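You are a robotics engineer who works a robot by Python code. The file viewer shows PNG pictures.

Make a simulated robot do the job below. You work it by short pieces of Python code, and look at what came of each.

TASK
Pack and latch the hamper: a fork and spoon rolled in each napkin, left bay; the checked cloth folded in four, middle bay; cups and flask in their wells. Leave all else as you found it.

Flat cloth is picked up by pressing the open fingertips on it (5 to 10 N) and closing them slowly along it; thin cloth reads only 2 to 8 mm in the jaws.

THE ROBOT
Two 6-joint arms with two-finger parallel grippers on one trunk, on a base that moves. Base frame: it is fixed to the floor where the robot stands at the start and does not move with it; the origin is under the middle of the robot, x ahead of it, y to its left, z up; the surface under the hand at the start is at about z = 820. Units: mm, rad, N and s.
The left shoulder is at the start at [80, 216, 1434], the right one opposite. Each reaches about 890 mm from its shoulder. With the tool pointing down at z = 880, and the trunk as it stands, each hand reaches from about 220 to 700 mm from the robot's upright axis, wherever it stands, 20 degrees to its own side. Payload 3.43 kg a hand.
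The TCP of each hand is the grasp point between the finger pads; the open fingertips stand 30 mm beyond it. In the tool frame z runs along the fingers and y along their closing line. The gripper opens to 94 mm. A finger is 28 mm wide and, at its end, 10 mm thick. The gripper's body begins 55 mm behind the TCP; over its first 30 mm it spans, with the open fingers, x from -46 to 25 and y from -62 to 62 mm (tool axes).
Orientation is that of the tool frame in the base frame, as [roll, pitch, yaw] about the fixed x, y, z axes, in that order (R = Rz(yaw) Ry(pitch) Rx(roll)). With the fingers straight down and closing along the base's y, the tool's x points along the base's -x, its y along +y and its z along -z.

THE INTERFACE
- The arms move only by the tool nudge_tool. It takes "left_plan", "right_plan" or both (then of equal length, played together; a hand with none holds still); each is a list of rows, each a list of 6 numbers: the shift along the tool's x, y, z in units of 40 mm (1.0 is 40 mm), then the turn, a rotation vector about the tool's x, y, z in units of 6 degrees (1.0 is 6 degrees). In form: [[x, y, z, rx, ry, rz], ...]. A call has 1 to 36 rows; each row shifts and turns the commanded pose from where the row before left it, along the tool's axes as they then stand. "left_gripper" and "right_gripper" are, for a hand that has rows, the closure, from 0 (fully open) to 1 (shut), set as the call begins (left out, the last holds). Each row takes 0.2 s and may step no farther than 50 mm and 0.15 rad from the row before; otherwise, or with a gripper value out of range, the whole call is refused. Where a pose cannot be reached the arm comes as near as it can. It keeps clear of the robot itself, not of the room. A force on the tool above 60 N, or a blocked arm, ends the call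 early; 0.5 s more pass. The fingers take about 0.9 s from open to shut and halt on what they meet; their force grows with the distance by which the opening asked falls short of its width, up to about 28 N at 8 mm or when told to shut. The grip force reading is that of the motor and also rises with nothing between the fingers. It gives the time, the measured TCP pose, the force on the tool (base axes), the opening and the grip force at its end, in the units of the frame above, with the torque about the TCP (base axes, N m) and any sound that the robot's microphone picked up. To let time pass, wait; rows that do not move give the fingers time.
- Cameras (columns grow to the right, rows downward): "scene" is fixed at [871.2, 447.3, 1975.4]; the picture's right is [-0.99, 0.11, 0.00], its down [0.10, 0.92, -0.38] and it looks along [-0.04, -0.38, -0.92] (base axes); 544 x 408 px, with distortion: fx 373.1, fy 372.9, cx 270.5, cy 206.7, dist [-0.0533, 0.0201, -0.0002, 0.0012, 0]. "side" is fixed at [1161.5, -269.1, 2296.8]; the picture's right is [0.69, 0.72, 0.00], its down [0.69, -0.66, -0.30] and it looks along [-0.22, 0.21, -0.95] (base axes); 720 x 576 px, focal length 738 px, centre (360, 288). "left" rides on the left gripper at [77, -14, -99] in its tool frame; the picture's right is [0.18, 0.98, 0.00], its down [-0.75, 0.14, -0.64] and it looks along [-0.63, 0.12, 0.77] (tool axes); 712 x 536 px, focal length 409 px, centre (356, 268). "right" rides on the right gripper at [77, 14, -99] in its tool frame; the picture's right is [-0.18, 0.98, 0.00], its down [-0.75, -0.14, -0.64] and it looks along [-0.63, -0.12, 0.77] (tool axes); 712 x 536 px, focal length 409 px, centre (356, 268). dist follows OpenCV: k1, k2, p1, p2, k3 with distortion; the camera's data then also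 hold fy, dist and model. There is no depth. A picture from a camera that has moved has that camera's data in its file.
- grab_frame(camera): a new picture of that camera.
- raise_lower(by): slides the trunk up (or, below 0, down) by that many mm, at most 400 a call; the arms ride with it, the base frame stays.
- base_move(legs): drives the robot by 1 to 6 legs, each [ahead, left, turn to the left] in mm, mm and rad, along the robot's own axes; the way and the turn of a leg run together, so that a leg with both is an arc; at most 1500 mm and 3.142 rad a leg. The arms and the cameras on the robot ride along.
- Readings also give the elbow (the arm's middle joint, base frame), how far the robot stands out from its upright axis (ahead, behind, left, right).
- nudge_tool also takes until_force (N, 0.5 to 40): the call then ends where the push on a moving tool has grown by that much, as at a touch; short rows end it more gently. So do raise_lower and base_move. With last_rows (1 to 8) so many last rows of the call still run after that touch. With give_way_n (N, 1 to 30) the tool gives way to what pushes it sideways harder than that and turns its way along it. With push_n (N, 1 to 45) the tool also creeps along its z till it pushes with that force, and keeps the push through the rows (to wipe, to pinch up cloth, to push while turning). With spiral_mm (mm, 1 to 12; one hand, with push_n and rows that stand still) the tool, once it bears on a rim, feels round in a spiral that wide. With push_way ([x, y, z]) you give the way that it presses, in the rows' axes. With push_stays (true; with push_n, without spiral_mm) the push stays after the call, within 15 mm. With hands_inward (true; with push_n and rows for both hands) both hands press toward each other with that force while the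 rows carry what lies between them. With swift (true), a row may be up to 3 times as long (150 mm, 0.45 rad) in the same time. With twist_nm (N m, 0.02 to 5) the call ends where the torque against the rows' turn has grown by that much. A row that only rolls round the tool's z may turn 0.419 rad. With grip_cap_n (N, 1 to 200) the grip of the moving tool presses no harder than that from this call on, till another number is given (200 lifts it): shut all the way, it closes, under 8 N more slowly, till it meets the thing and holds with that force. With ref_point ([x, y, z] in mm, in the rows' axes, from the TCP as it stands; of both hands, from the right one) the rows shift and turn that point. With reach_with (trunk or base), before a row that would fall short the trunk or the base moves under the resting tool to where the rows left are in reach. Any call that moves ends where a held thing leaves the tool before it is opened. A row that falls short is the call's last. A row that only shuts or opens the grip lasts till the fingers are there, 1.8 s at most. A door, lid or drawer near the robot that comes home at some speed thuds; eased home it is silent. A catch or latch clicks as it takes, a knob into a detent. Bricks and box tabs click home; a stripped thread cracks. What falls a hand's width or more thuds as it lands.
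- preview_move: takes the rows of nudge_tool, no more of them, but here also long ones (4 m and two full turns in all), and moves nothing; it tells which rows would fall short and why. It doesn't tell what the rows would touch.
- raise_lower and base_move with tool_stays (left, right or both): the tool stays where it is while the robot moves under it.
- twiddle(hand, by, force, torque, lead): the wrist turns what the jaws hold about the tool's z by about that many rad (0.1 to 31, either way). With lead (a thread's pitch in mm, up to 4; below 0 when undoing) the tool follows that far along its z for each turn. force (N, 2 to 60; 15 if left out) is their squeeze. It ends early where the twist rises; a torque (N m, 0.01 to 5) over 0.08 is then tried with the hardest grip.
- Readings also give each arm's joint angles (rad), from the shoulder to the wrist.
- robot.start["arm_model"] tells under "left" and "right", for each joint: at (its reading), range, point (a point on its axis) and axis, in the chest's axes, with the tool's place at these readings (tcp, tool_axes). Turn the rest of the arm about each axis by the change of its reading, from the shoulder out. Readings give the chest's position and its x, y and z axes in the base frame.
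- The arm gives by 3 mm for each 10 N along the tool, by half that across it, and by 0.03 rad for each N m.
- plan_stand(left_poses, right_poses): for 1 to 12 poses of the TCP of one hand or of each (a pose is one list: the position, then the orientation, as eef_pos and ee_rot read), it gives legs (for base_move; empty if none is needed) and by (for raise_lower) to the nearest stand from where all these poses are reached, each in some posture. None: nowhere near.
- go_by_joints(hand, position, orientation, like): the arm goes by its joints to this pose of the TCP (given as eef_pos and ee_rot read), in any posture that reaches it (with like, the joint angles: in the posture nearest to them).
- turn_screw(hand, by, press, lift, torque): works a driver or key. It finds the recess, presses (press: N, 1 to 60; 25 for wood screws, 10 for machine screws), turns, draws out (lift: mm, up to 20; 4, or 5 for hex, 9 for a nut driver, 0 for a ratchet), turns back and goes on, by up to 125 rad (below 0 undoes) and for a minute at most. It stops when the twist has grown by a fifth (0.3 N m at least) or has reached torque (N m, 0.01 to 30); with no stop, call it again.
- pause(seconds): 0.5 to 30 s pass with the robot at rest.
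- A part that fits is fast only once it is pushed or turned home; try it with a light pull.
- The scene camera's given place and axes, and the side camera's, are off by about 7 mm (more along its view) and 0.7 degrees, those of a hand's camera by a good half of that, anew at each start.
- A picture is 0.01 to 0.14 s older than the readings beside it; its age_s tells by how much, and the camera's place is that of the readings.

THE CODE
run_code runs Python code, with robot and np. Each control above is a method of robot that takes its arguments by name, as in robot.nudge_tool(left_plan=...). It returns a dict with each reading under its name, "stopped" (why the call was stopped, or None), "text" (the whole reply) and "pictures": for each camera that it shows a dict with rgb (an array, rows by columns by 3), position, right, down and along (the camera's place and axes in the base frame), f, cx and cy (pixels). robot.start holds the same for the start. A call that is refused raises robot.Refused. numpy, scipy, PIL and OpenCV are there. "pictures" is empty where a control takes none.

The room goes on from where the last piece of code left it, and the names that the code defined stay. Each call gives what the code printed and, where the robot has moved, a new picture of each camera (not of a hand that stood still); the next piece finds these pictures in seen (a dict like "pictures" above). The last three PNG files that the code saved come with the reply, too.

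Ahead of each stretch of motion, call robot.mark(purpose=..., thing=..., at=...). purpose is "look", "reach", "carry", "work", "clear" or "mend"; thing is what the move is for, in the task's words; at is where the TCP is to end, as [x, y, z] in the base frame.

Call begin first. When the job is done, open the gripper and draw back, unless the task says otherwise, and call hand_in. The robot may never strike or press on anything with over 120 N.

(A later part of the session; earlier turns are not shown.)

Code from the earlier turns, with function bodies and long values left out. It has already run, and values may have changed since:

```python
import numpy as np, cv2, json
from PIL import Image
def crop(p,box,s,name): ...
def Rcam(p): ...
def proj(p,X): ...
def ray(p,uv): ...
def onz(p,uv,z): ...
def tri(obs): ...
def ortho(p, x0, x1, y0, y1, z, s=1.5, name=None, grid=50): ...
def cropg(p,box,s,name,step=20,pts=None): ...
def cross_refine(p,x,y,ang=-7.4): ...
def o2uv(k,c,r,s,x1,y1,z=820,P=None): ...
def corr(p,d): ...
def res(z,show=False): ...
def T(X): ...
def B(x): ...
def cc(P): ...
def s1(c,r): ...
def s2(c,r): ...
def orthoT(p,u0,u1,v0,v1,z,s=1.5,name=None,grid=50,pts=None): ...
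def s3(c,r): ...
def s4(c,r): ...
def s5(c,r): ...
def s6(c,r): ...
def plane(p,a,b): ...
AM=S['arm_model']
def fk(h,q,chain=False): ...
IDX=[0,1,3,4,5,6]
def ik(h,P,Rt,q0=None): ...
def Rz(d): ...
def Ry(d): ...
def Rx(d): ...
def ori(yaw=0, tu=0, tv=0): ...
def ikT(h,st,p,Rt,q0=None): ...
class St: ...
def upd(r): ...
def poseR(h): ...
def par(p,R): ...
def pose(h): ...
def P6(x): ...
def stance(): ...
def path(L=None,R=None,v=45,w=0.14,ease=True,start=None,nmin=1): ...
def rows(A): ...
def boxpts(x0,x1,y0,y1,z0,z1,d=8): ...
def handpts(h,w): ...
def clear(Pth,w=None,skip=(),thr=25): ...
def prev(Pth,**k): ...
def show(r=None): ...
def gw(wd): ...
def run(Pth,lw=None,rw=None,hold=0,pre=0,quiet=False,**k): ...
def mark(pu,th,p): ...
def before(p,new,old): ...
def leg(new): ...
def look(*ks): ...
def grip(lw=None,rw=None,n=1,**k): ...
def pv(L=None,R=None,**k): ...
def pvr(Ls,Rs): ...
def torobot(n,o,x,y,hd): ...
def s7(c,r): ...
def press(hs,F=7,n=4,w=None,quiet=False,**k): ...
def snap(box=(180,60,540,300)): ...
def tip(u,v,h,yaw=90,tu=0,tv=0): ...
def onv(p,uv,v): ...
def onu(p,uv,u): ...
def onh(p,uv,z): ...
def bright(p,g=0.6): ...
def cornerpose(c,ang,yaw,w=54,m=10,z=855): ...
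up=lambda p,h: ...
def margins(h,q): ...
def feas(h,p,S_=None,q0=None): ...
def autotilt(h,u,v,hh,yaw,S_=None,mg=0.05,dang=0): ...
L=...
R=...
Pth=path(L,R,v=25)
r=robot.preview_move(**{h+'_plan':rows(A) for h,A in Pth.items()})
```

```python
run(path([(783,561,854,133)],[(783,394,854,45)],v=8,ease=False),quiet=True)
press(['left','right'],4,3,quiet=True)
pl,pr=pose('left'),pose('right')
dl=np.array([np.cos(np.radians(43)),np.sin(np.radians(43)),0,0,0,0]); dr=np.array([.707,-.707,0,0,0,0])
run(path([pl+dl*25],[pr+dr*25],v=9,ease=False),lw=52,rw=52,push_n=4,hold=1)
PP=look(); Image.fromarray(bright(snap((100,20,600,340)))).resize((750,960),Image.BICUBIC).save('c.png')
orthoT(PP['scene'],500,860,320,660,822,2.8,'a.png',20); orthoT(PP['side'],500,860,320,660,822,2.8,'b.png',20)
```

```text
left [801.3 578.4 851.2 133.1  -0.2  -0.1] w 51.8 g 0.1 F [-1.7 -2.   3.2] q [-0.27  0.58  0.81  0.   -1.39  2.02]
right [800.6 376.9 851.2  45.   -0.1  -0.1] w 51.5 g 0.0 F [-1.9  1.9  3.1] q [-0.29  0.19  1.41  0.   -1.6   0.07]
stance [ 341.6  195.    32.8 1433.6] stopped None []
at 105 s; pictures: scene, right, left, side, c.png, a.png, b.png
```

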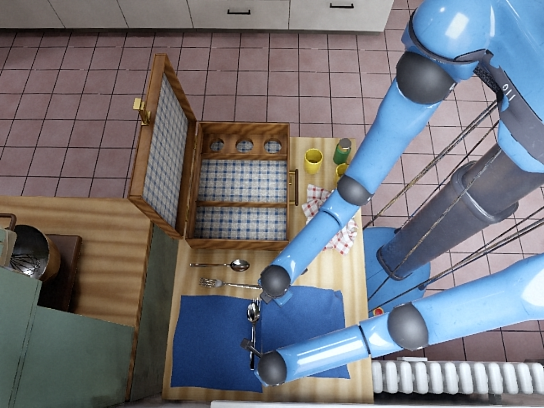

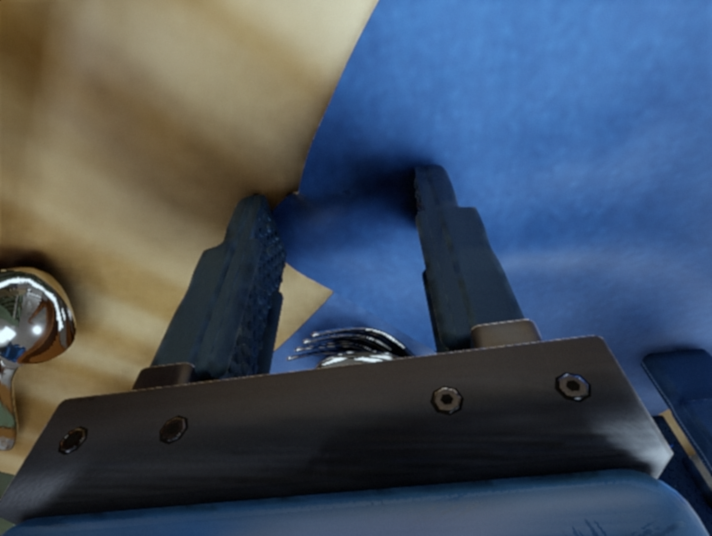

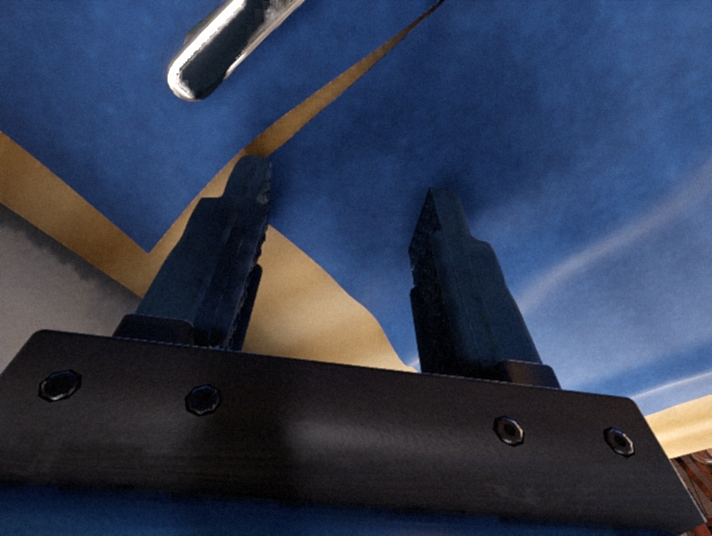

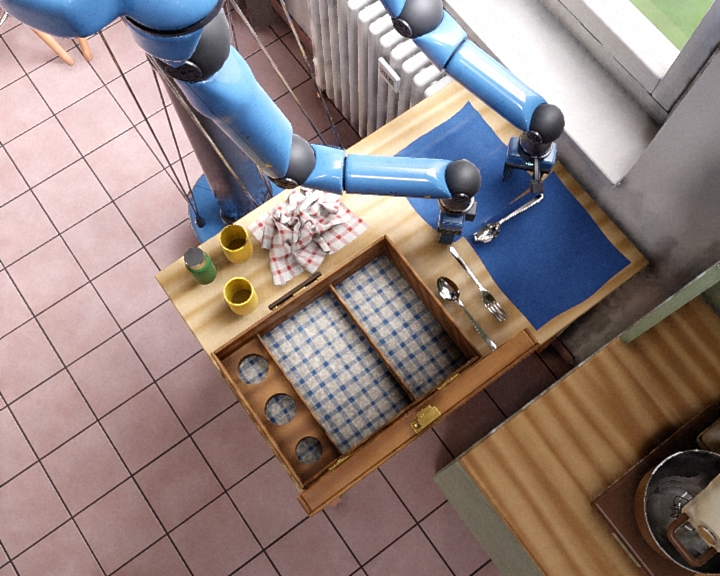

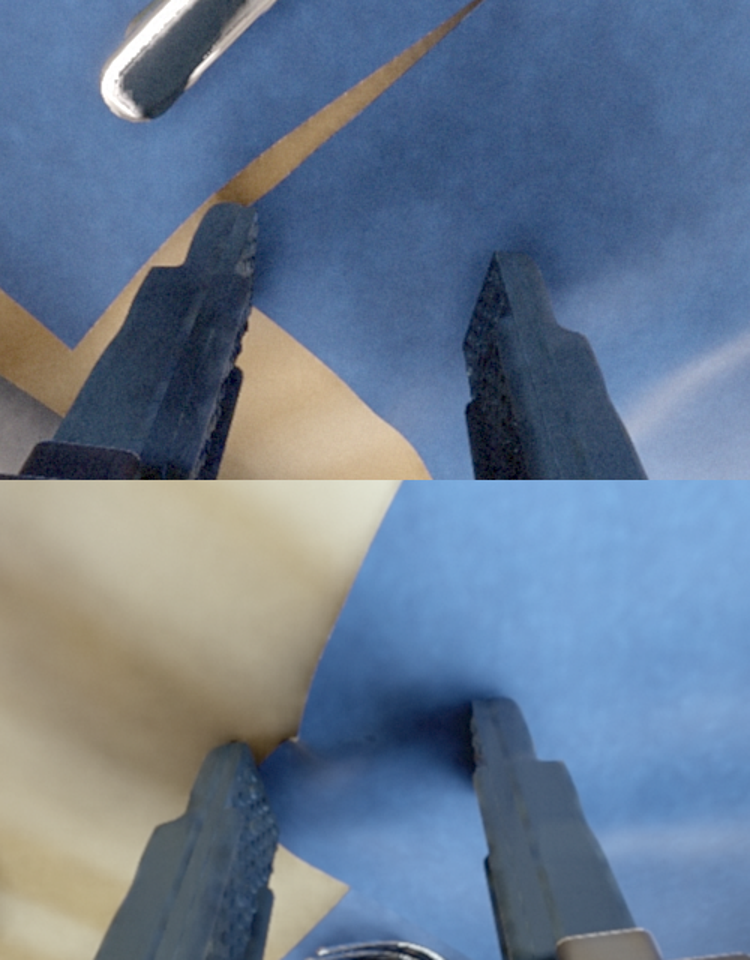

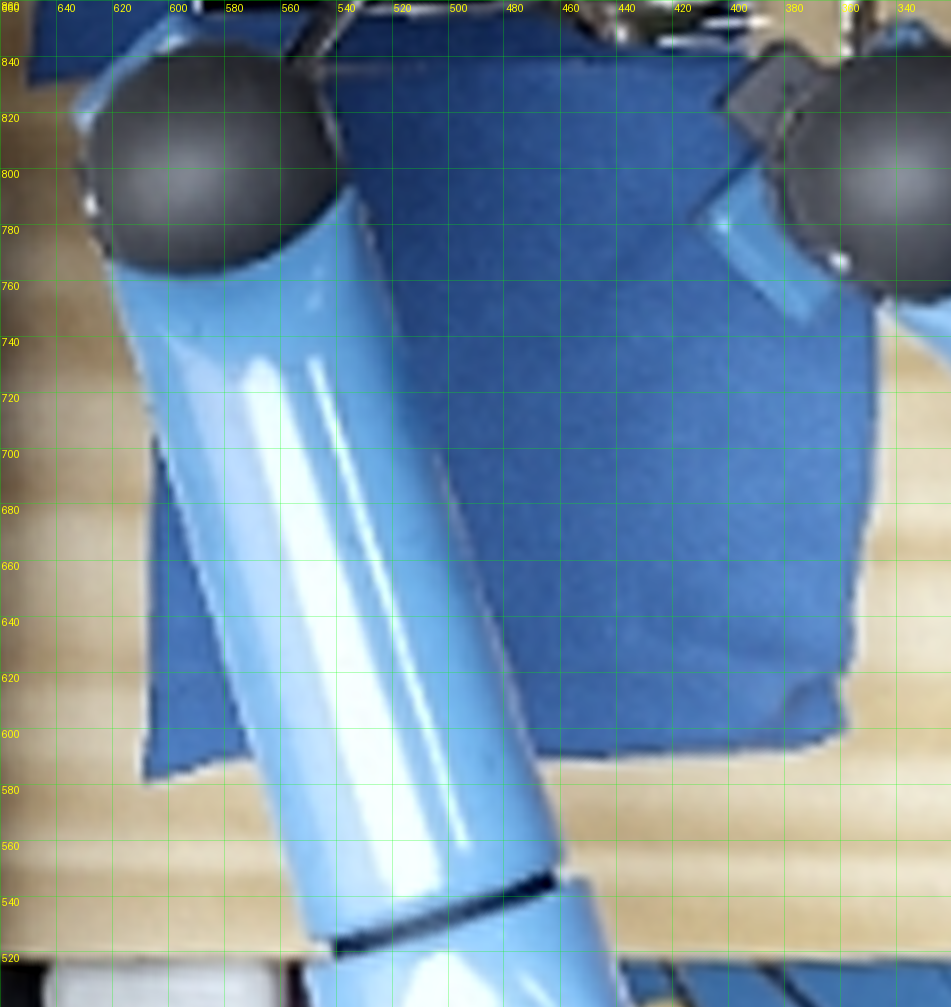

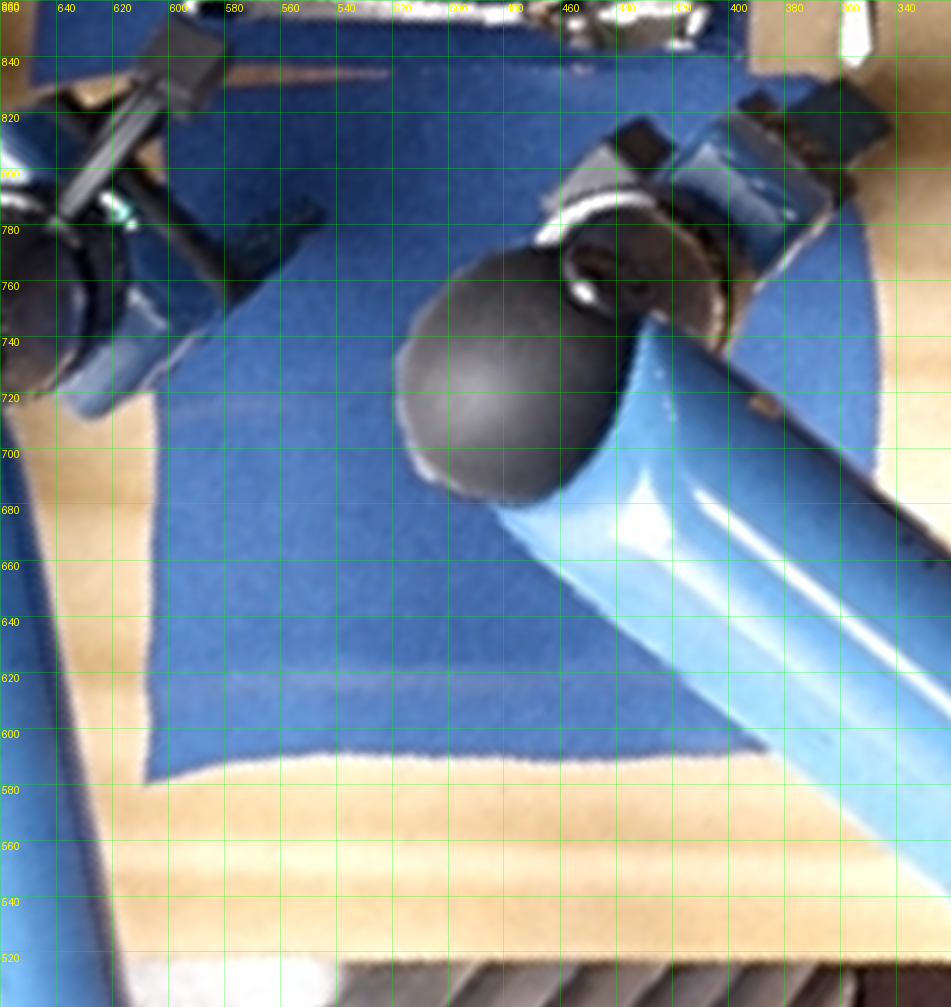

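```python
mark('reach','nested fork and spoon',(861.5,488,856))
pl,pr=pose('left'),pose('right')
Pth=path([(pl[0]-3,pl[1]-2,878,131),(680,572,905,85),(570,575,905,30),(528,577,900,0)],[(pr[0],pr[1]+2,880,46),(822,410,900,66),(850,470,900,86),(861.5,488,885,90)]); prev(Pth,thr=15,skip=['table'])
run(Pth,rw=26)
PQ=look(); orthoT(PQ['right'],810,910,410,600,836,6,'a.png',10); orthoT(PQ['scene'],500,860,320,660,822,2.8,'b.png',20); orthoT(PQ['left'],540,740,460,660,822,4,'c.png',10)
```

```text
rows 19 | every row is in reach
clear {'hands': (29, 5)}
left [527.1 577.8 898.8  -0.3   0.1  -0.1] w 51.8 g 0.0 F [-0.  -0.7  0. ] q [ 0.02 -0.2   1.99  0.   -1.79 -0.6 ]
right [861.7 487.4 883.5  89.9  -0.1  -0.1] w 25.6 g 0.0 F [-1.  -0.5  0.5] q [-0.34  0.59  0.89  0.   -1.48 -0.66]
stance [ 342.4  195.4   32.8 1433.7] stopped None []
at 109 s; pictures: scene, right, left, side, a.png, b.png, c.png
```

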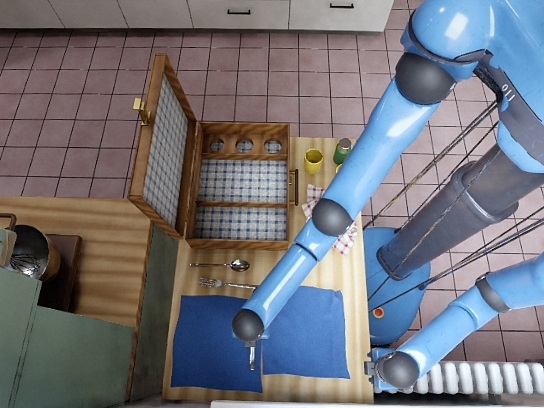

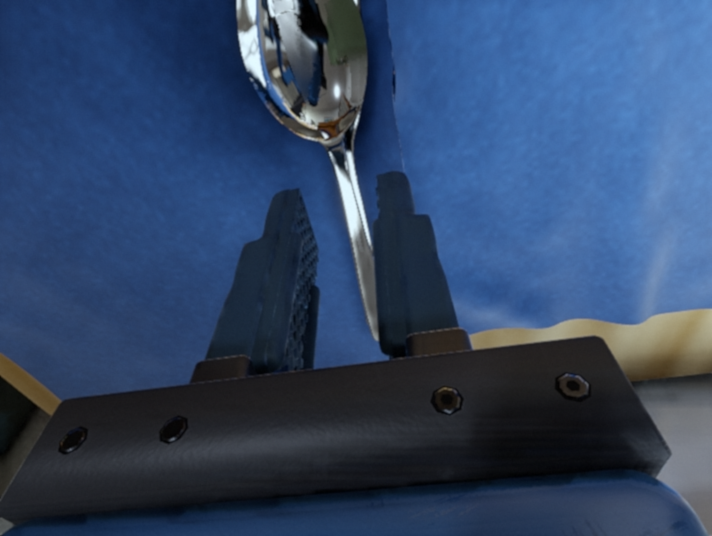

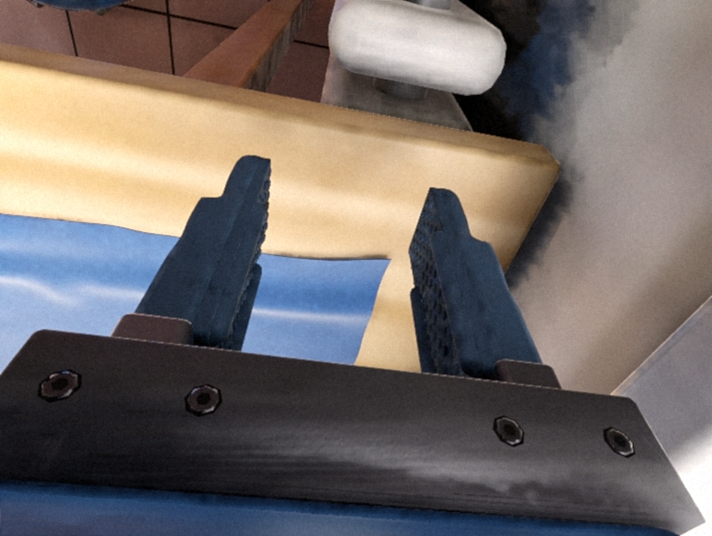

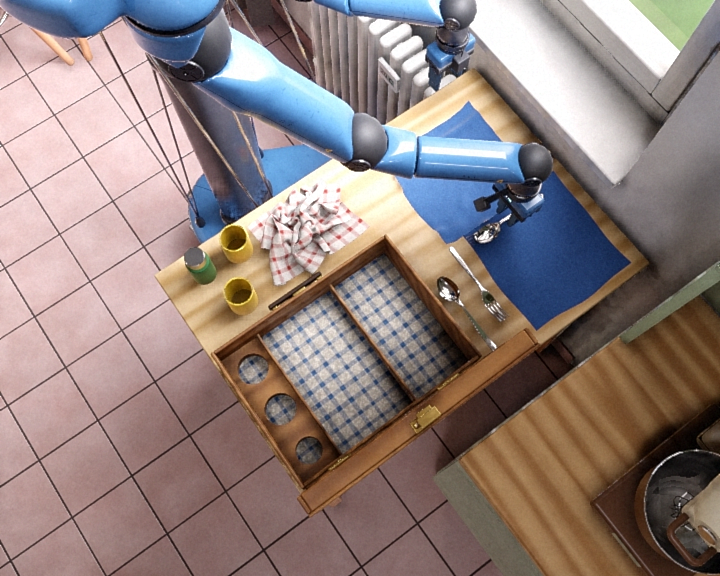

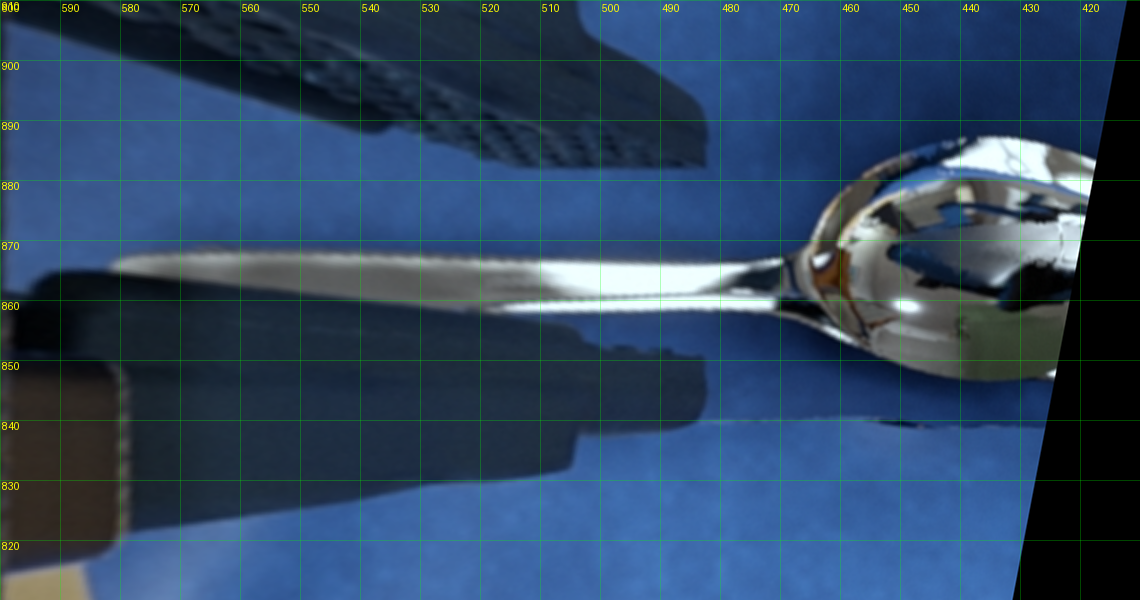

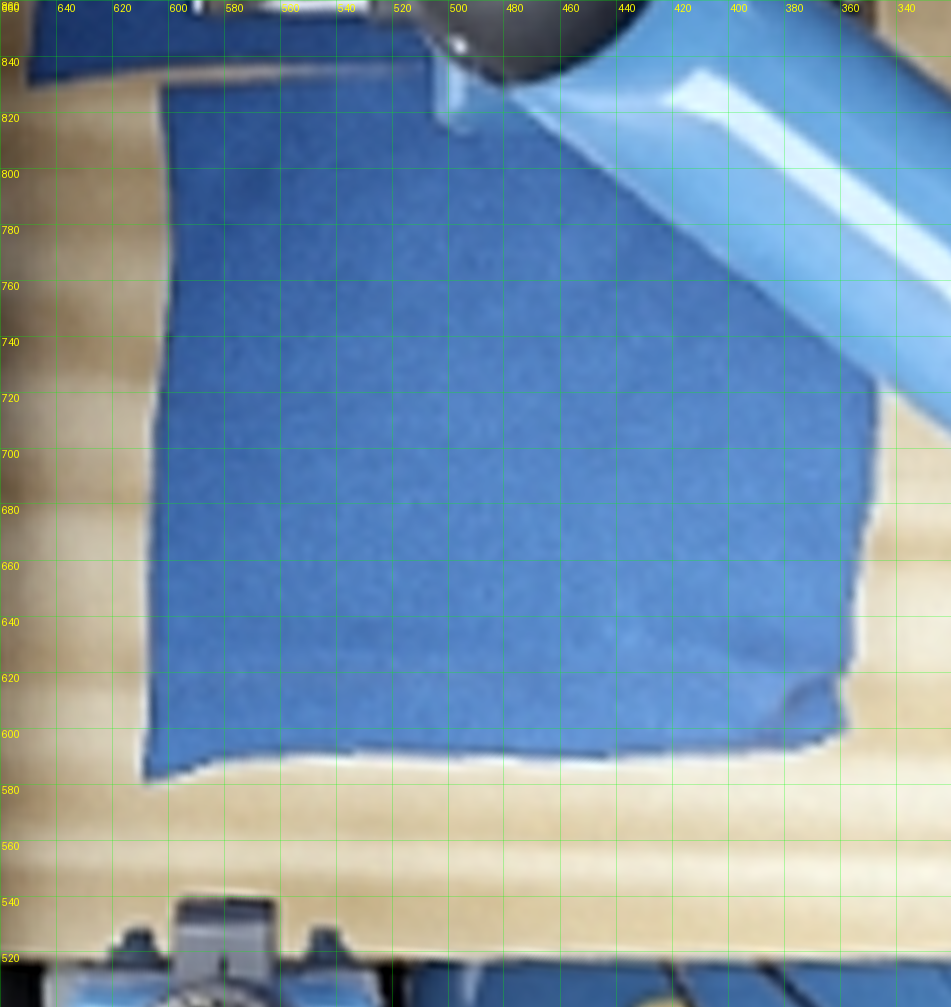

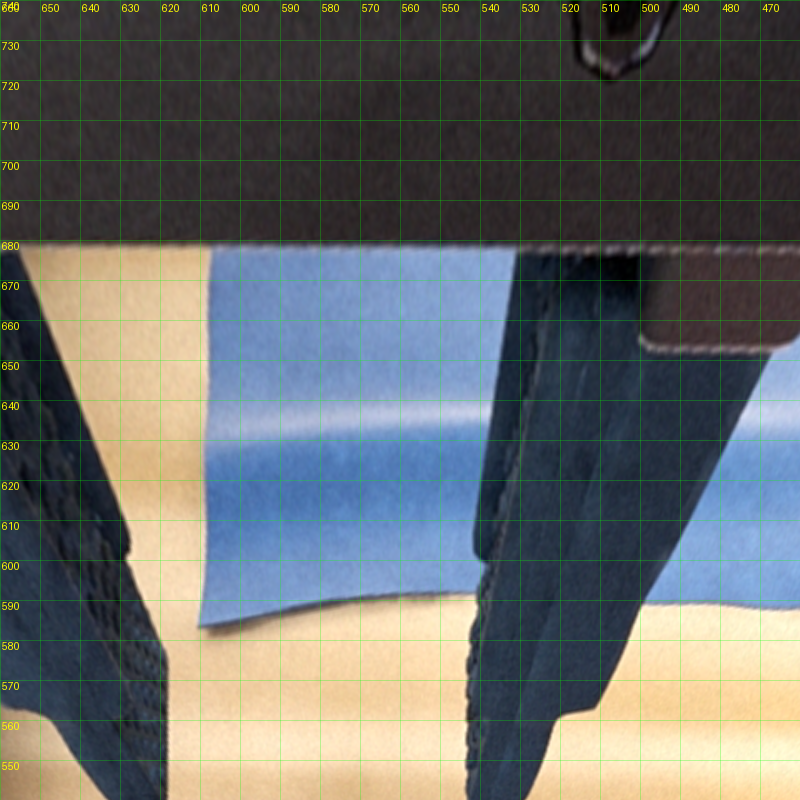

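```python
run(path(R=[(860.5,488,856,90)],v=20),quiet=True)
grip(rw=0)
mark('carry','fork and spoon onto the napkin',(661,475,857))
run(path(R=[(856,488,880,90),(760,481,890,90),(668,475,878,90),(661,475,857,90)],v=38))
PQ=look(); orthoT(PQ['side'],540,900,320,660,828,2.8,'b.png',20)
```

```text
left [527.4 578.  898.8  -0.1  -0.   -0.1] w 51.8 g 0.1 F [-0.  -0.6 -0.1] q [ 0.02 -0.2   1.99  0.   -1.79 -0.6 ]
right [861.3 488.2 855.9  90.3  -0.1  -0.1] w 6.8 g 27.5 F [-1.7 -0.3  2. ] q [-0.34  0.63  0.74  0.   -1.37 -0.67]
stance [ 342.3  195.5   32.8 1433.7] stopped None []
left [527.6 578.  898.8  -0.1   0.    0. ] w 51.8 g 0.1 F [-0.5 -0.6  0. ] q [ 0.02 -0.2   1.99  0.   -1.79 -0.6 ]
right [660.8 475.4 856.6  89.8  -0.1   0. ] w 6.8 g 28.0 F [0.6 0.1 1.1] q [-0.69  0.24  1.36  0.   -1.6  -0.31]
stance [ 342.5  195.6   32.8 1433.7] stopped None []
at 113 s; pictures: scene, right, side, b.png
```

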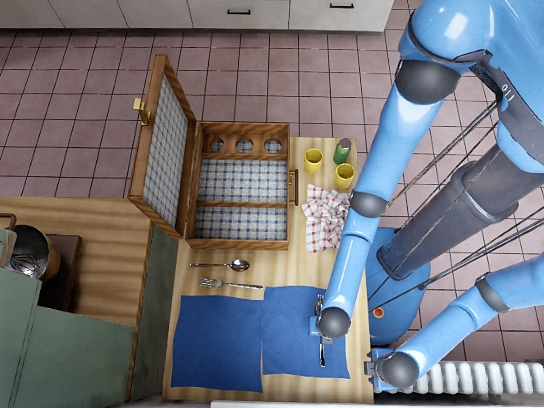

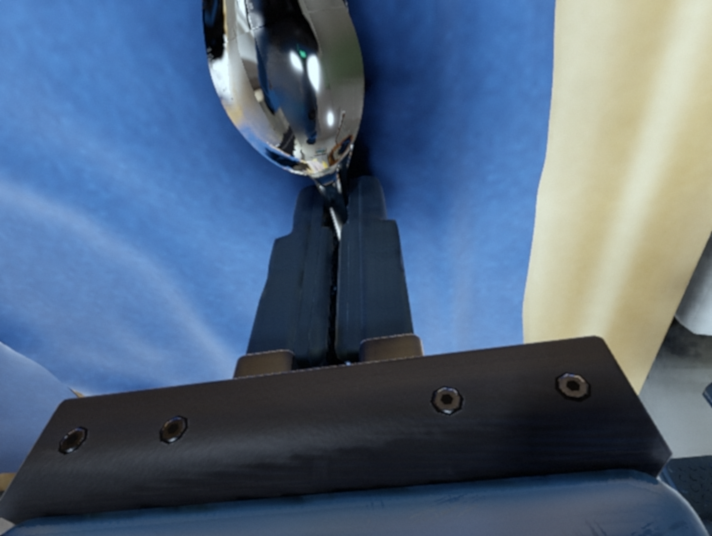

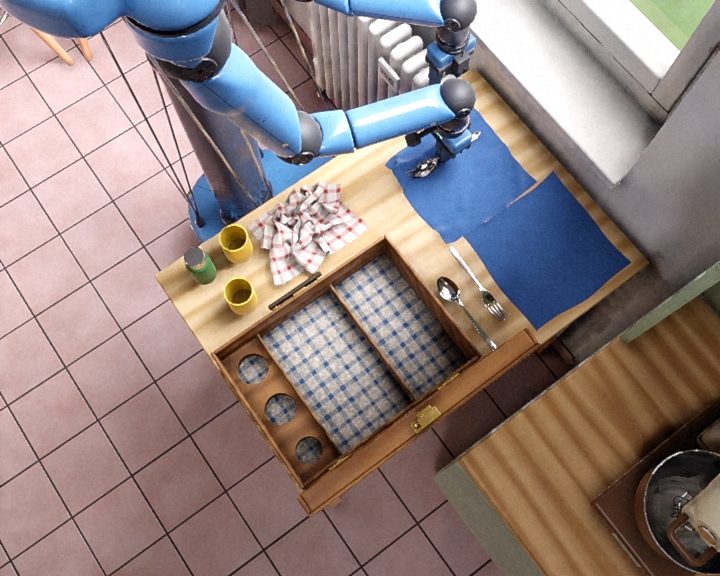

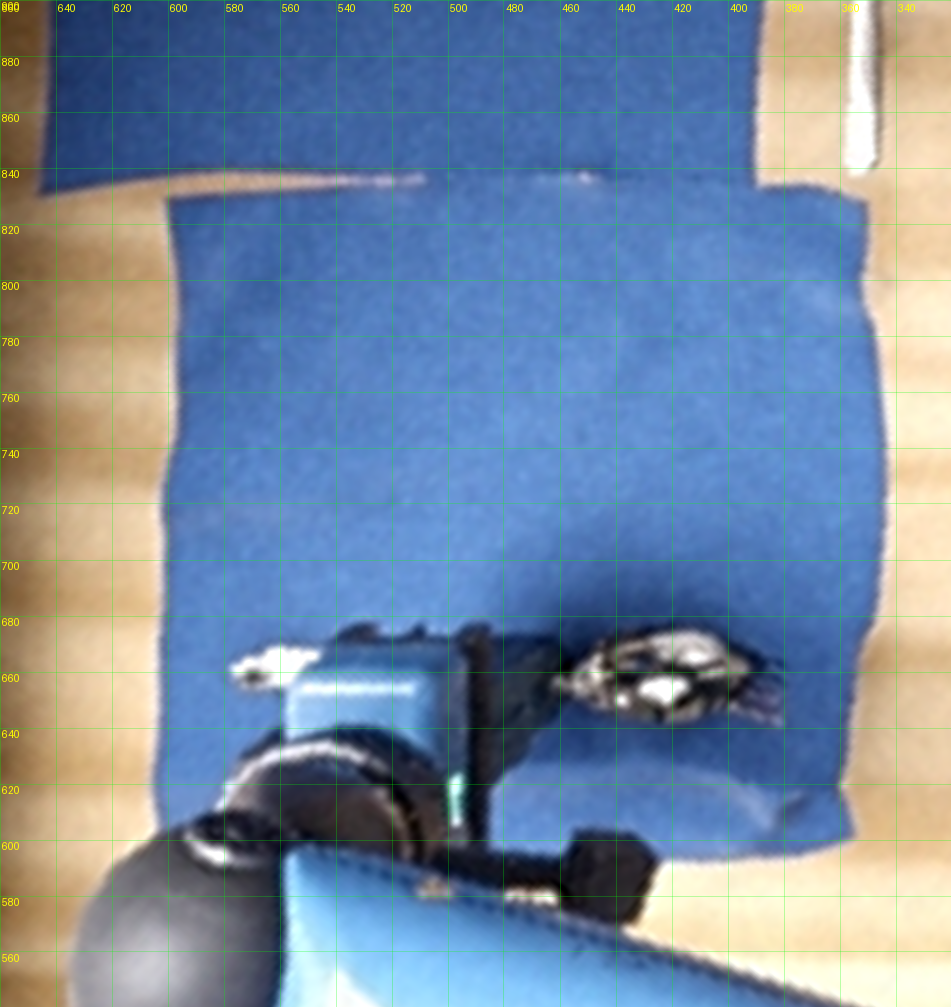

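```python
mark('clear','fork and spoon',pose('right'))
grip(rw=26)
gl=P6((592,579,855,0)); gr=P6((596,389,855,0))
mark('reach','near corners of the napkin',gr)
pl,pr=pose('left'),pose('right')
Pth=path([(pl[0],pl[1],898,0),(532,578,897,0),(583,579,878,0),gl],[(pr[0],pr[1]-1,890,90),(622,420,897,50),(597,390,880,3),gr]); prev(Pth,thr=15,skip=['table'],w={'left':48,'right':48})
run({h:A[:4] for h,A in Pth.items()},quiet=True); run({h:A[3:] for h,A in Pth.items()},lw=48,rw=48)
PQ=look(); orthoT(PQ['left'],540,690,500,650,822,5,'a.png',10); orthoT(PQ['right'],540,690,320,470,822,5,'b.png',10)
```

```text
left [527.3 577.9 898.8  -0.1   0.1   0. ] w 51.8 g 0.1 F [-0.5 -0.8  0. ] q [ 0.02 -0.2   1.99  0.   -1.79 -0.6 ]
right [660.8 475.5 856.4  89.8  -0.1   0. ] w 25.6 g 0.0 F [0.7 0.2 2.1] q [-0.69  0.24  1.36  0.   -1.6  -0.31]
stance [ 342.2  195.4   32.8 1433.7] stopped None []
rows 14 | every row is in reach
clear {}
left [592.  579.1 854.2  -0.1  -0.2  -0.1] w 47.9 g 0.1 F [-1.7 -0.6  0.7] q [-0.08 -0.04  1.7   0.   -1.66 -0.49]
right [596.  388.8 854.5   0.2   0.3   0.1] w 47.5 g 0.1 F [-1.6 -0.4  0.4] q [-0.79 -0.05  1.7  -0.   -1.65  1.36]
stance [ 342.2  195.5   32.9 1433.7] stopped None []
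at 117 s; pictures: scene, right, left, side, a.png, b.png
```

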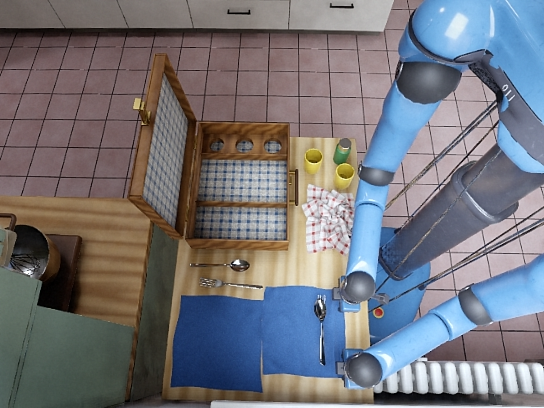

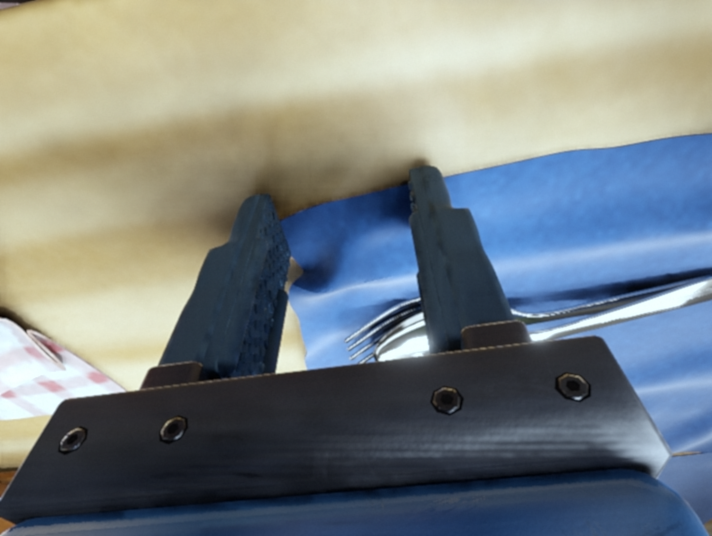

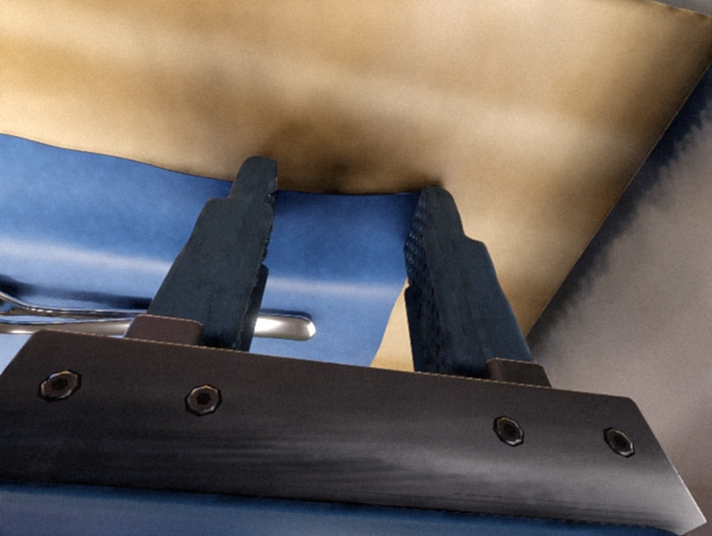

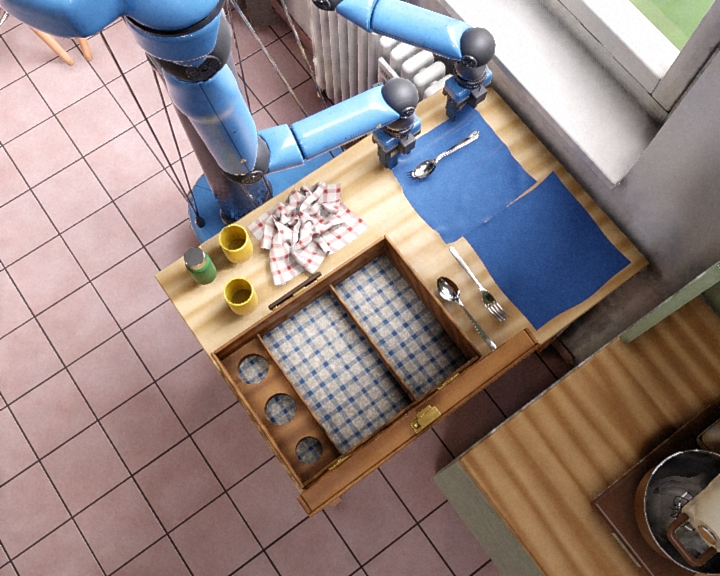

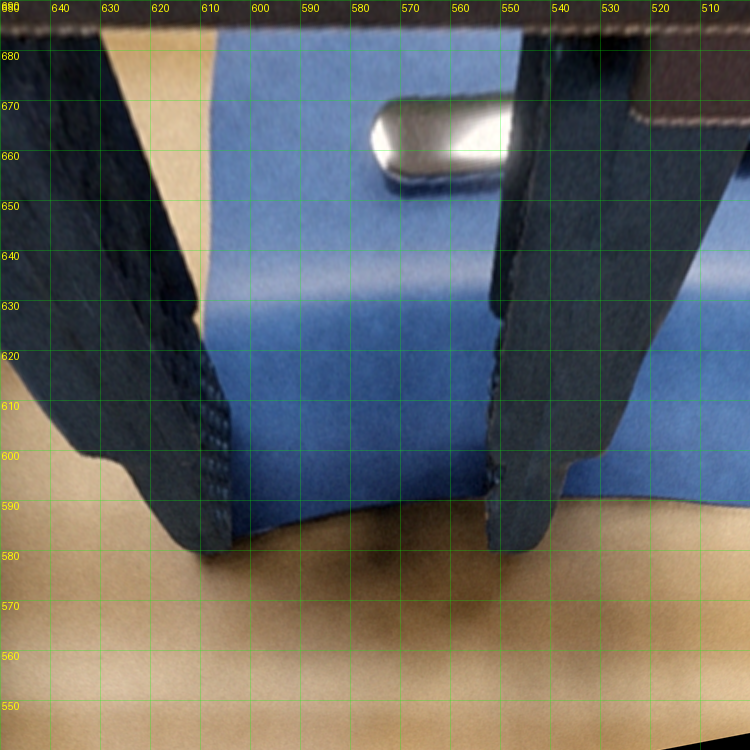

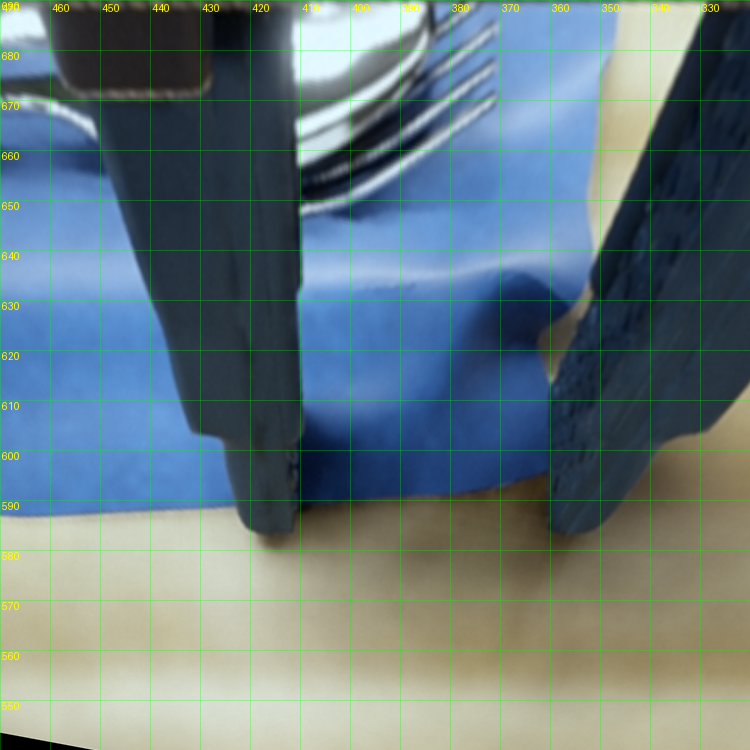

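```python
mark('work','pinch up the near corners of the napkin',(598,411,851))
pl,pr=pose('left'),pose('right')
run(path([pl+[1,0,-1,0,0,0]],[pr+[2,3,-1,0,0,0]],ease=False),quiet=True)
press(['left','right'],8,3,quiet=True)
def pinch(dl,dr,w,F=8):
    n=int(round(w/15/.2)); Pth={}
    for h,d in(('left',dl),('right',dr)):
        if d is not None: p=pose(h); Pth[h]=np.array([p+P6(d)*i/n for i in range(n+1)])
    r=run(Pth,lw=0 if dl is not None else None,rw=0 if dr is not None else None,pre=1,hold=2,push_n=F,grip_cap_n=6); print('t',r['t']); return r
pinch((0,-19,0),(0,18,0),48)
Image.fromarray(bright(snap((100,60,600,340)))).resize((1000,1120),Image.BICUBIC).save('a.png')
```

```text
left [594.3 560.6 851.1   0.2   0.2   0.1] w 2.2 g 5.6 F [-0.1  2.7  8.3] q [-0.14 -0.06  1.71  0.   -1.64 -0.44]
right [597.6 409.  851.2   0.2   0.2   0. ] w 2.2 g 6.5 F [-0.4 -3.7  7.4] q [-0.8   0.01  1.63 -0.   -1.64  1.37]
stance [ 341.3  194.4   32.8 1433.7] stopped None []
t 126.3
at 126 s; pictures: scene, right, left, side, a.png
```

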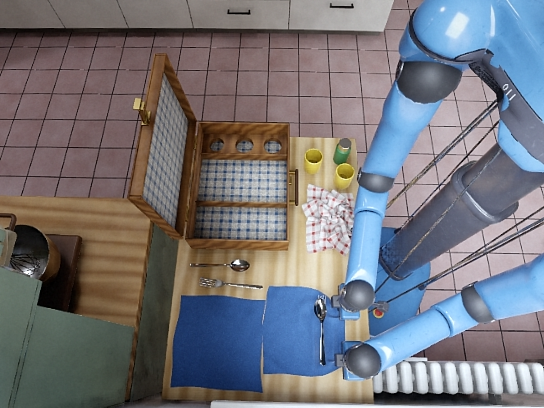

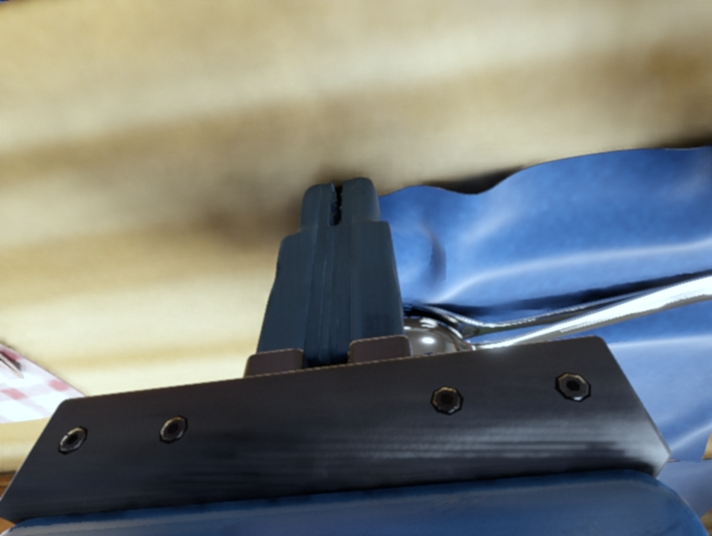

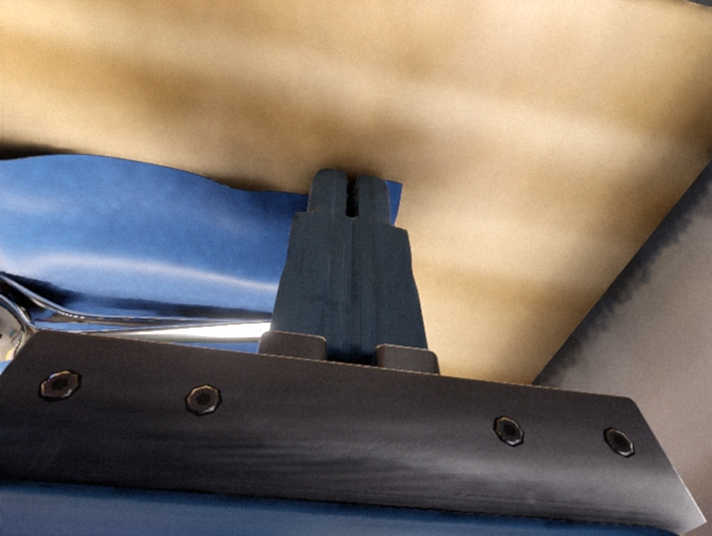

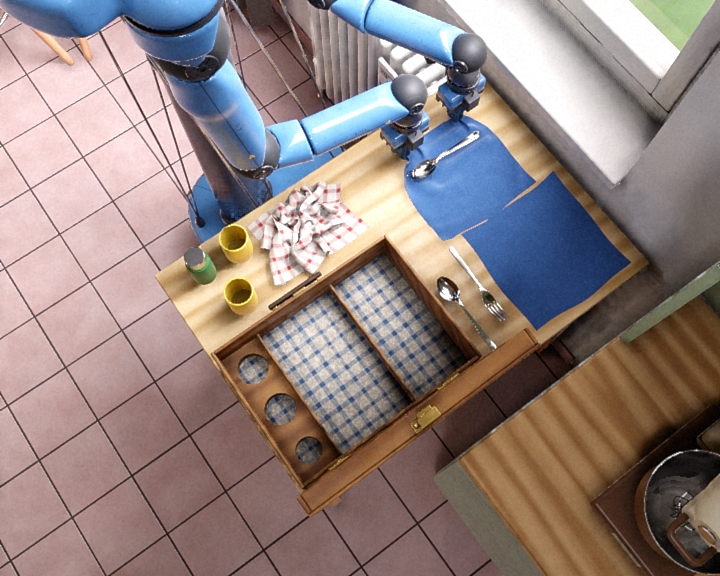

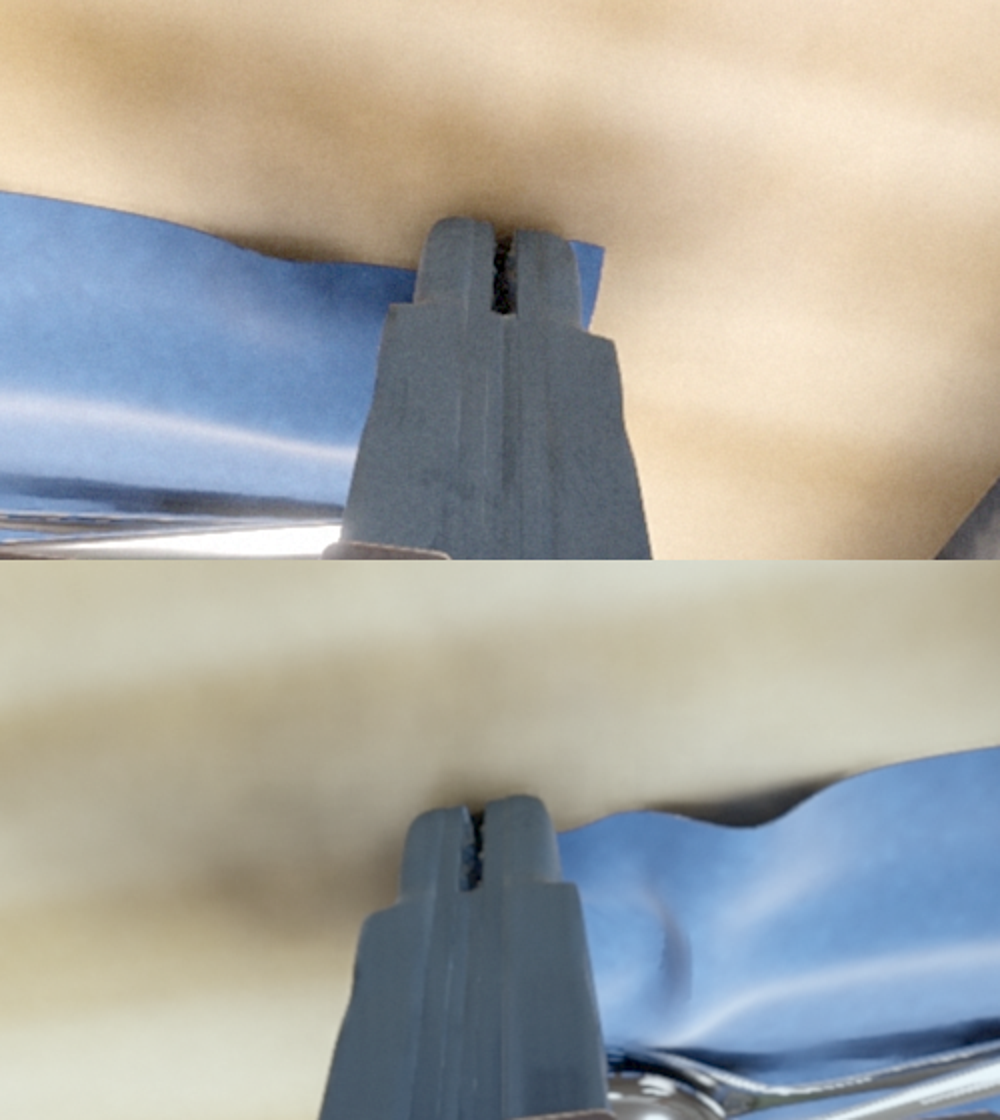

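```python
L=[tip(597,562,14,0,-3),tip(612,566,34,0,-12),tip(636,569,40,0,-22),tip(655,570,32,0,-28)]
R=[tip(600,407,15,0,-3),tip(614,402,38,0,-12),tip(636,398,47,0,-22),tip(655,397,42,0,-28)]
Pth=path(L,R,v=14,w=.08); r=robot.preview_move(**{h+'_plan':rows(A) for h,A in Pth.items()}); print(r['text'],clear(Pth,thr=20,skip=['table']))
if r['text'].startswith('every'):
    mark('work','fold the near edge of the napkin over fork and spoon',R[-1])
    run(Pth,lw=0,rw=0,grip_cap_n=200,pre=1)
    PR=look(); orthoT(PR['scene'],540,860,320,660,835,2.8,'a.png',20); orthoT(PR['side'],540,860,320,660,835,2.8,'b.png',20)
```

```text
every row is in reach {('left', 'finger', 'radiator'): (11, 0), 'hands': (28, 0)}
left [668.2 568.1 875.3  -0.1 -28.5  -0. ] w 1.8 g 28.4 F [-2.4 -3.3  0.2] q [-0.27  0.42  1.06 -0.15 -1.96 -0.33]
right [669.8 397.7 885.5  -0.1 -28.2   0.5] w 2.2 g 28.2 F [-3.1  4.2  0.7] q [-0.38  0.16  1.47  0.43 -1.9   1.04]
stance [ 342.3  195.4   32.8 1433.7] stopped None []
at 129 s; pictures: scene, right, left, side, a.png, b.png
```

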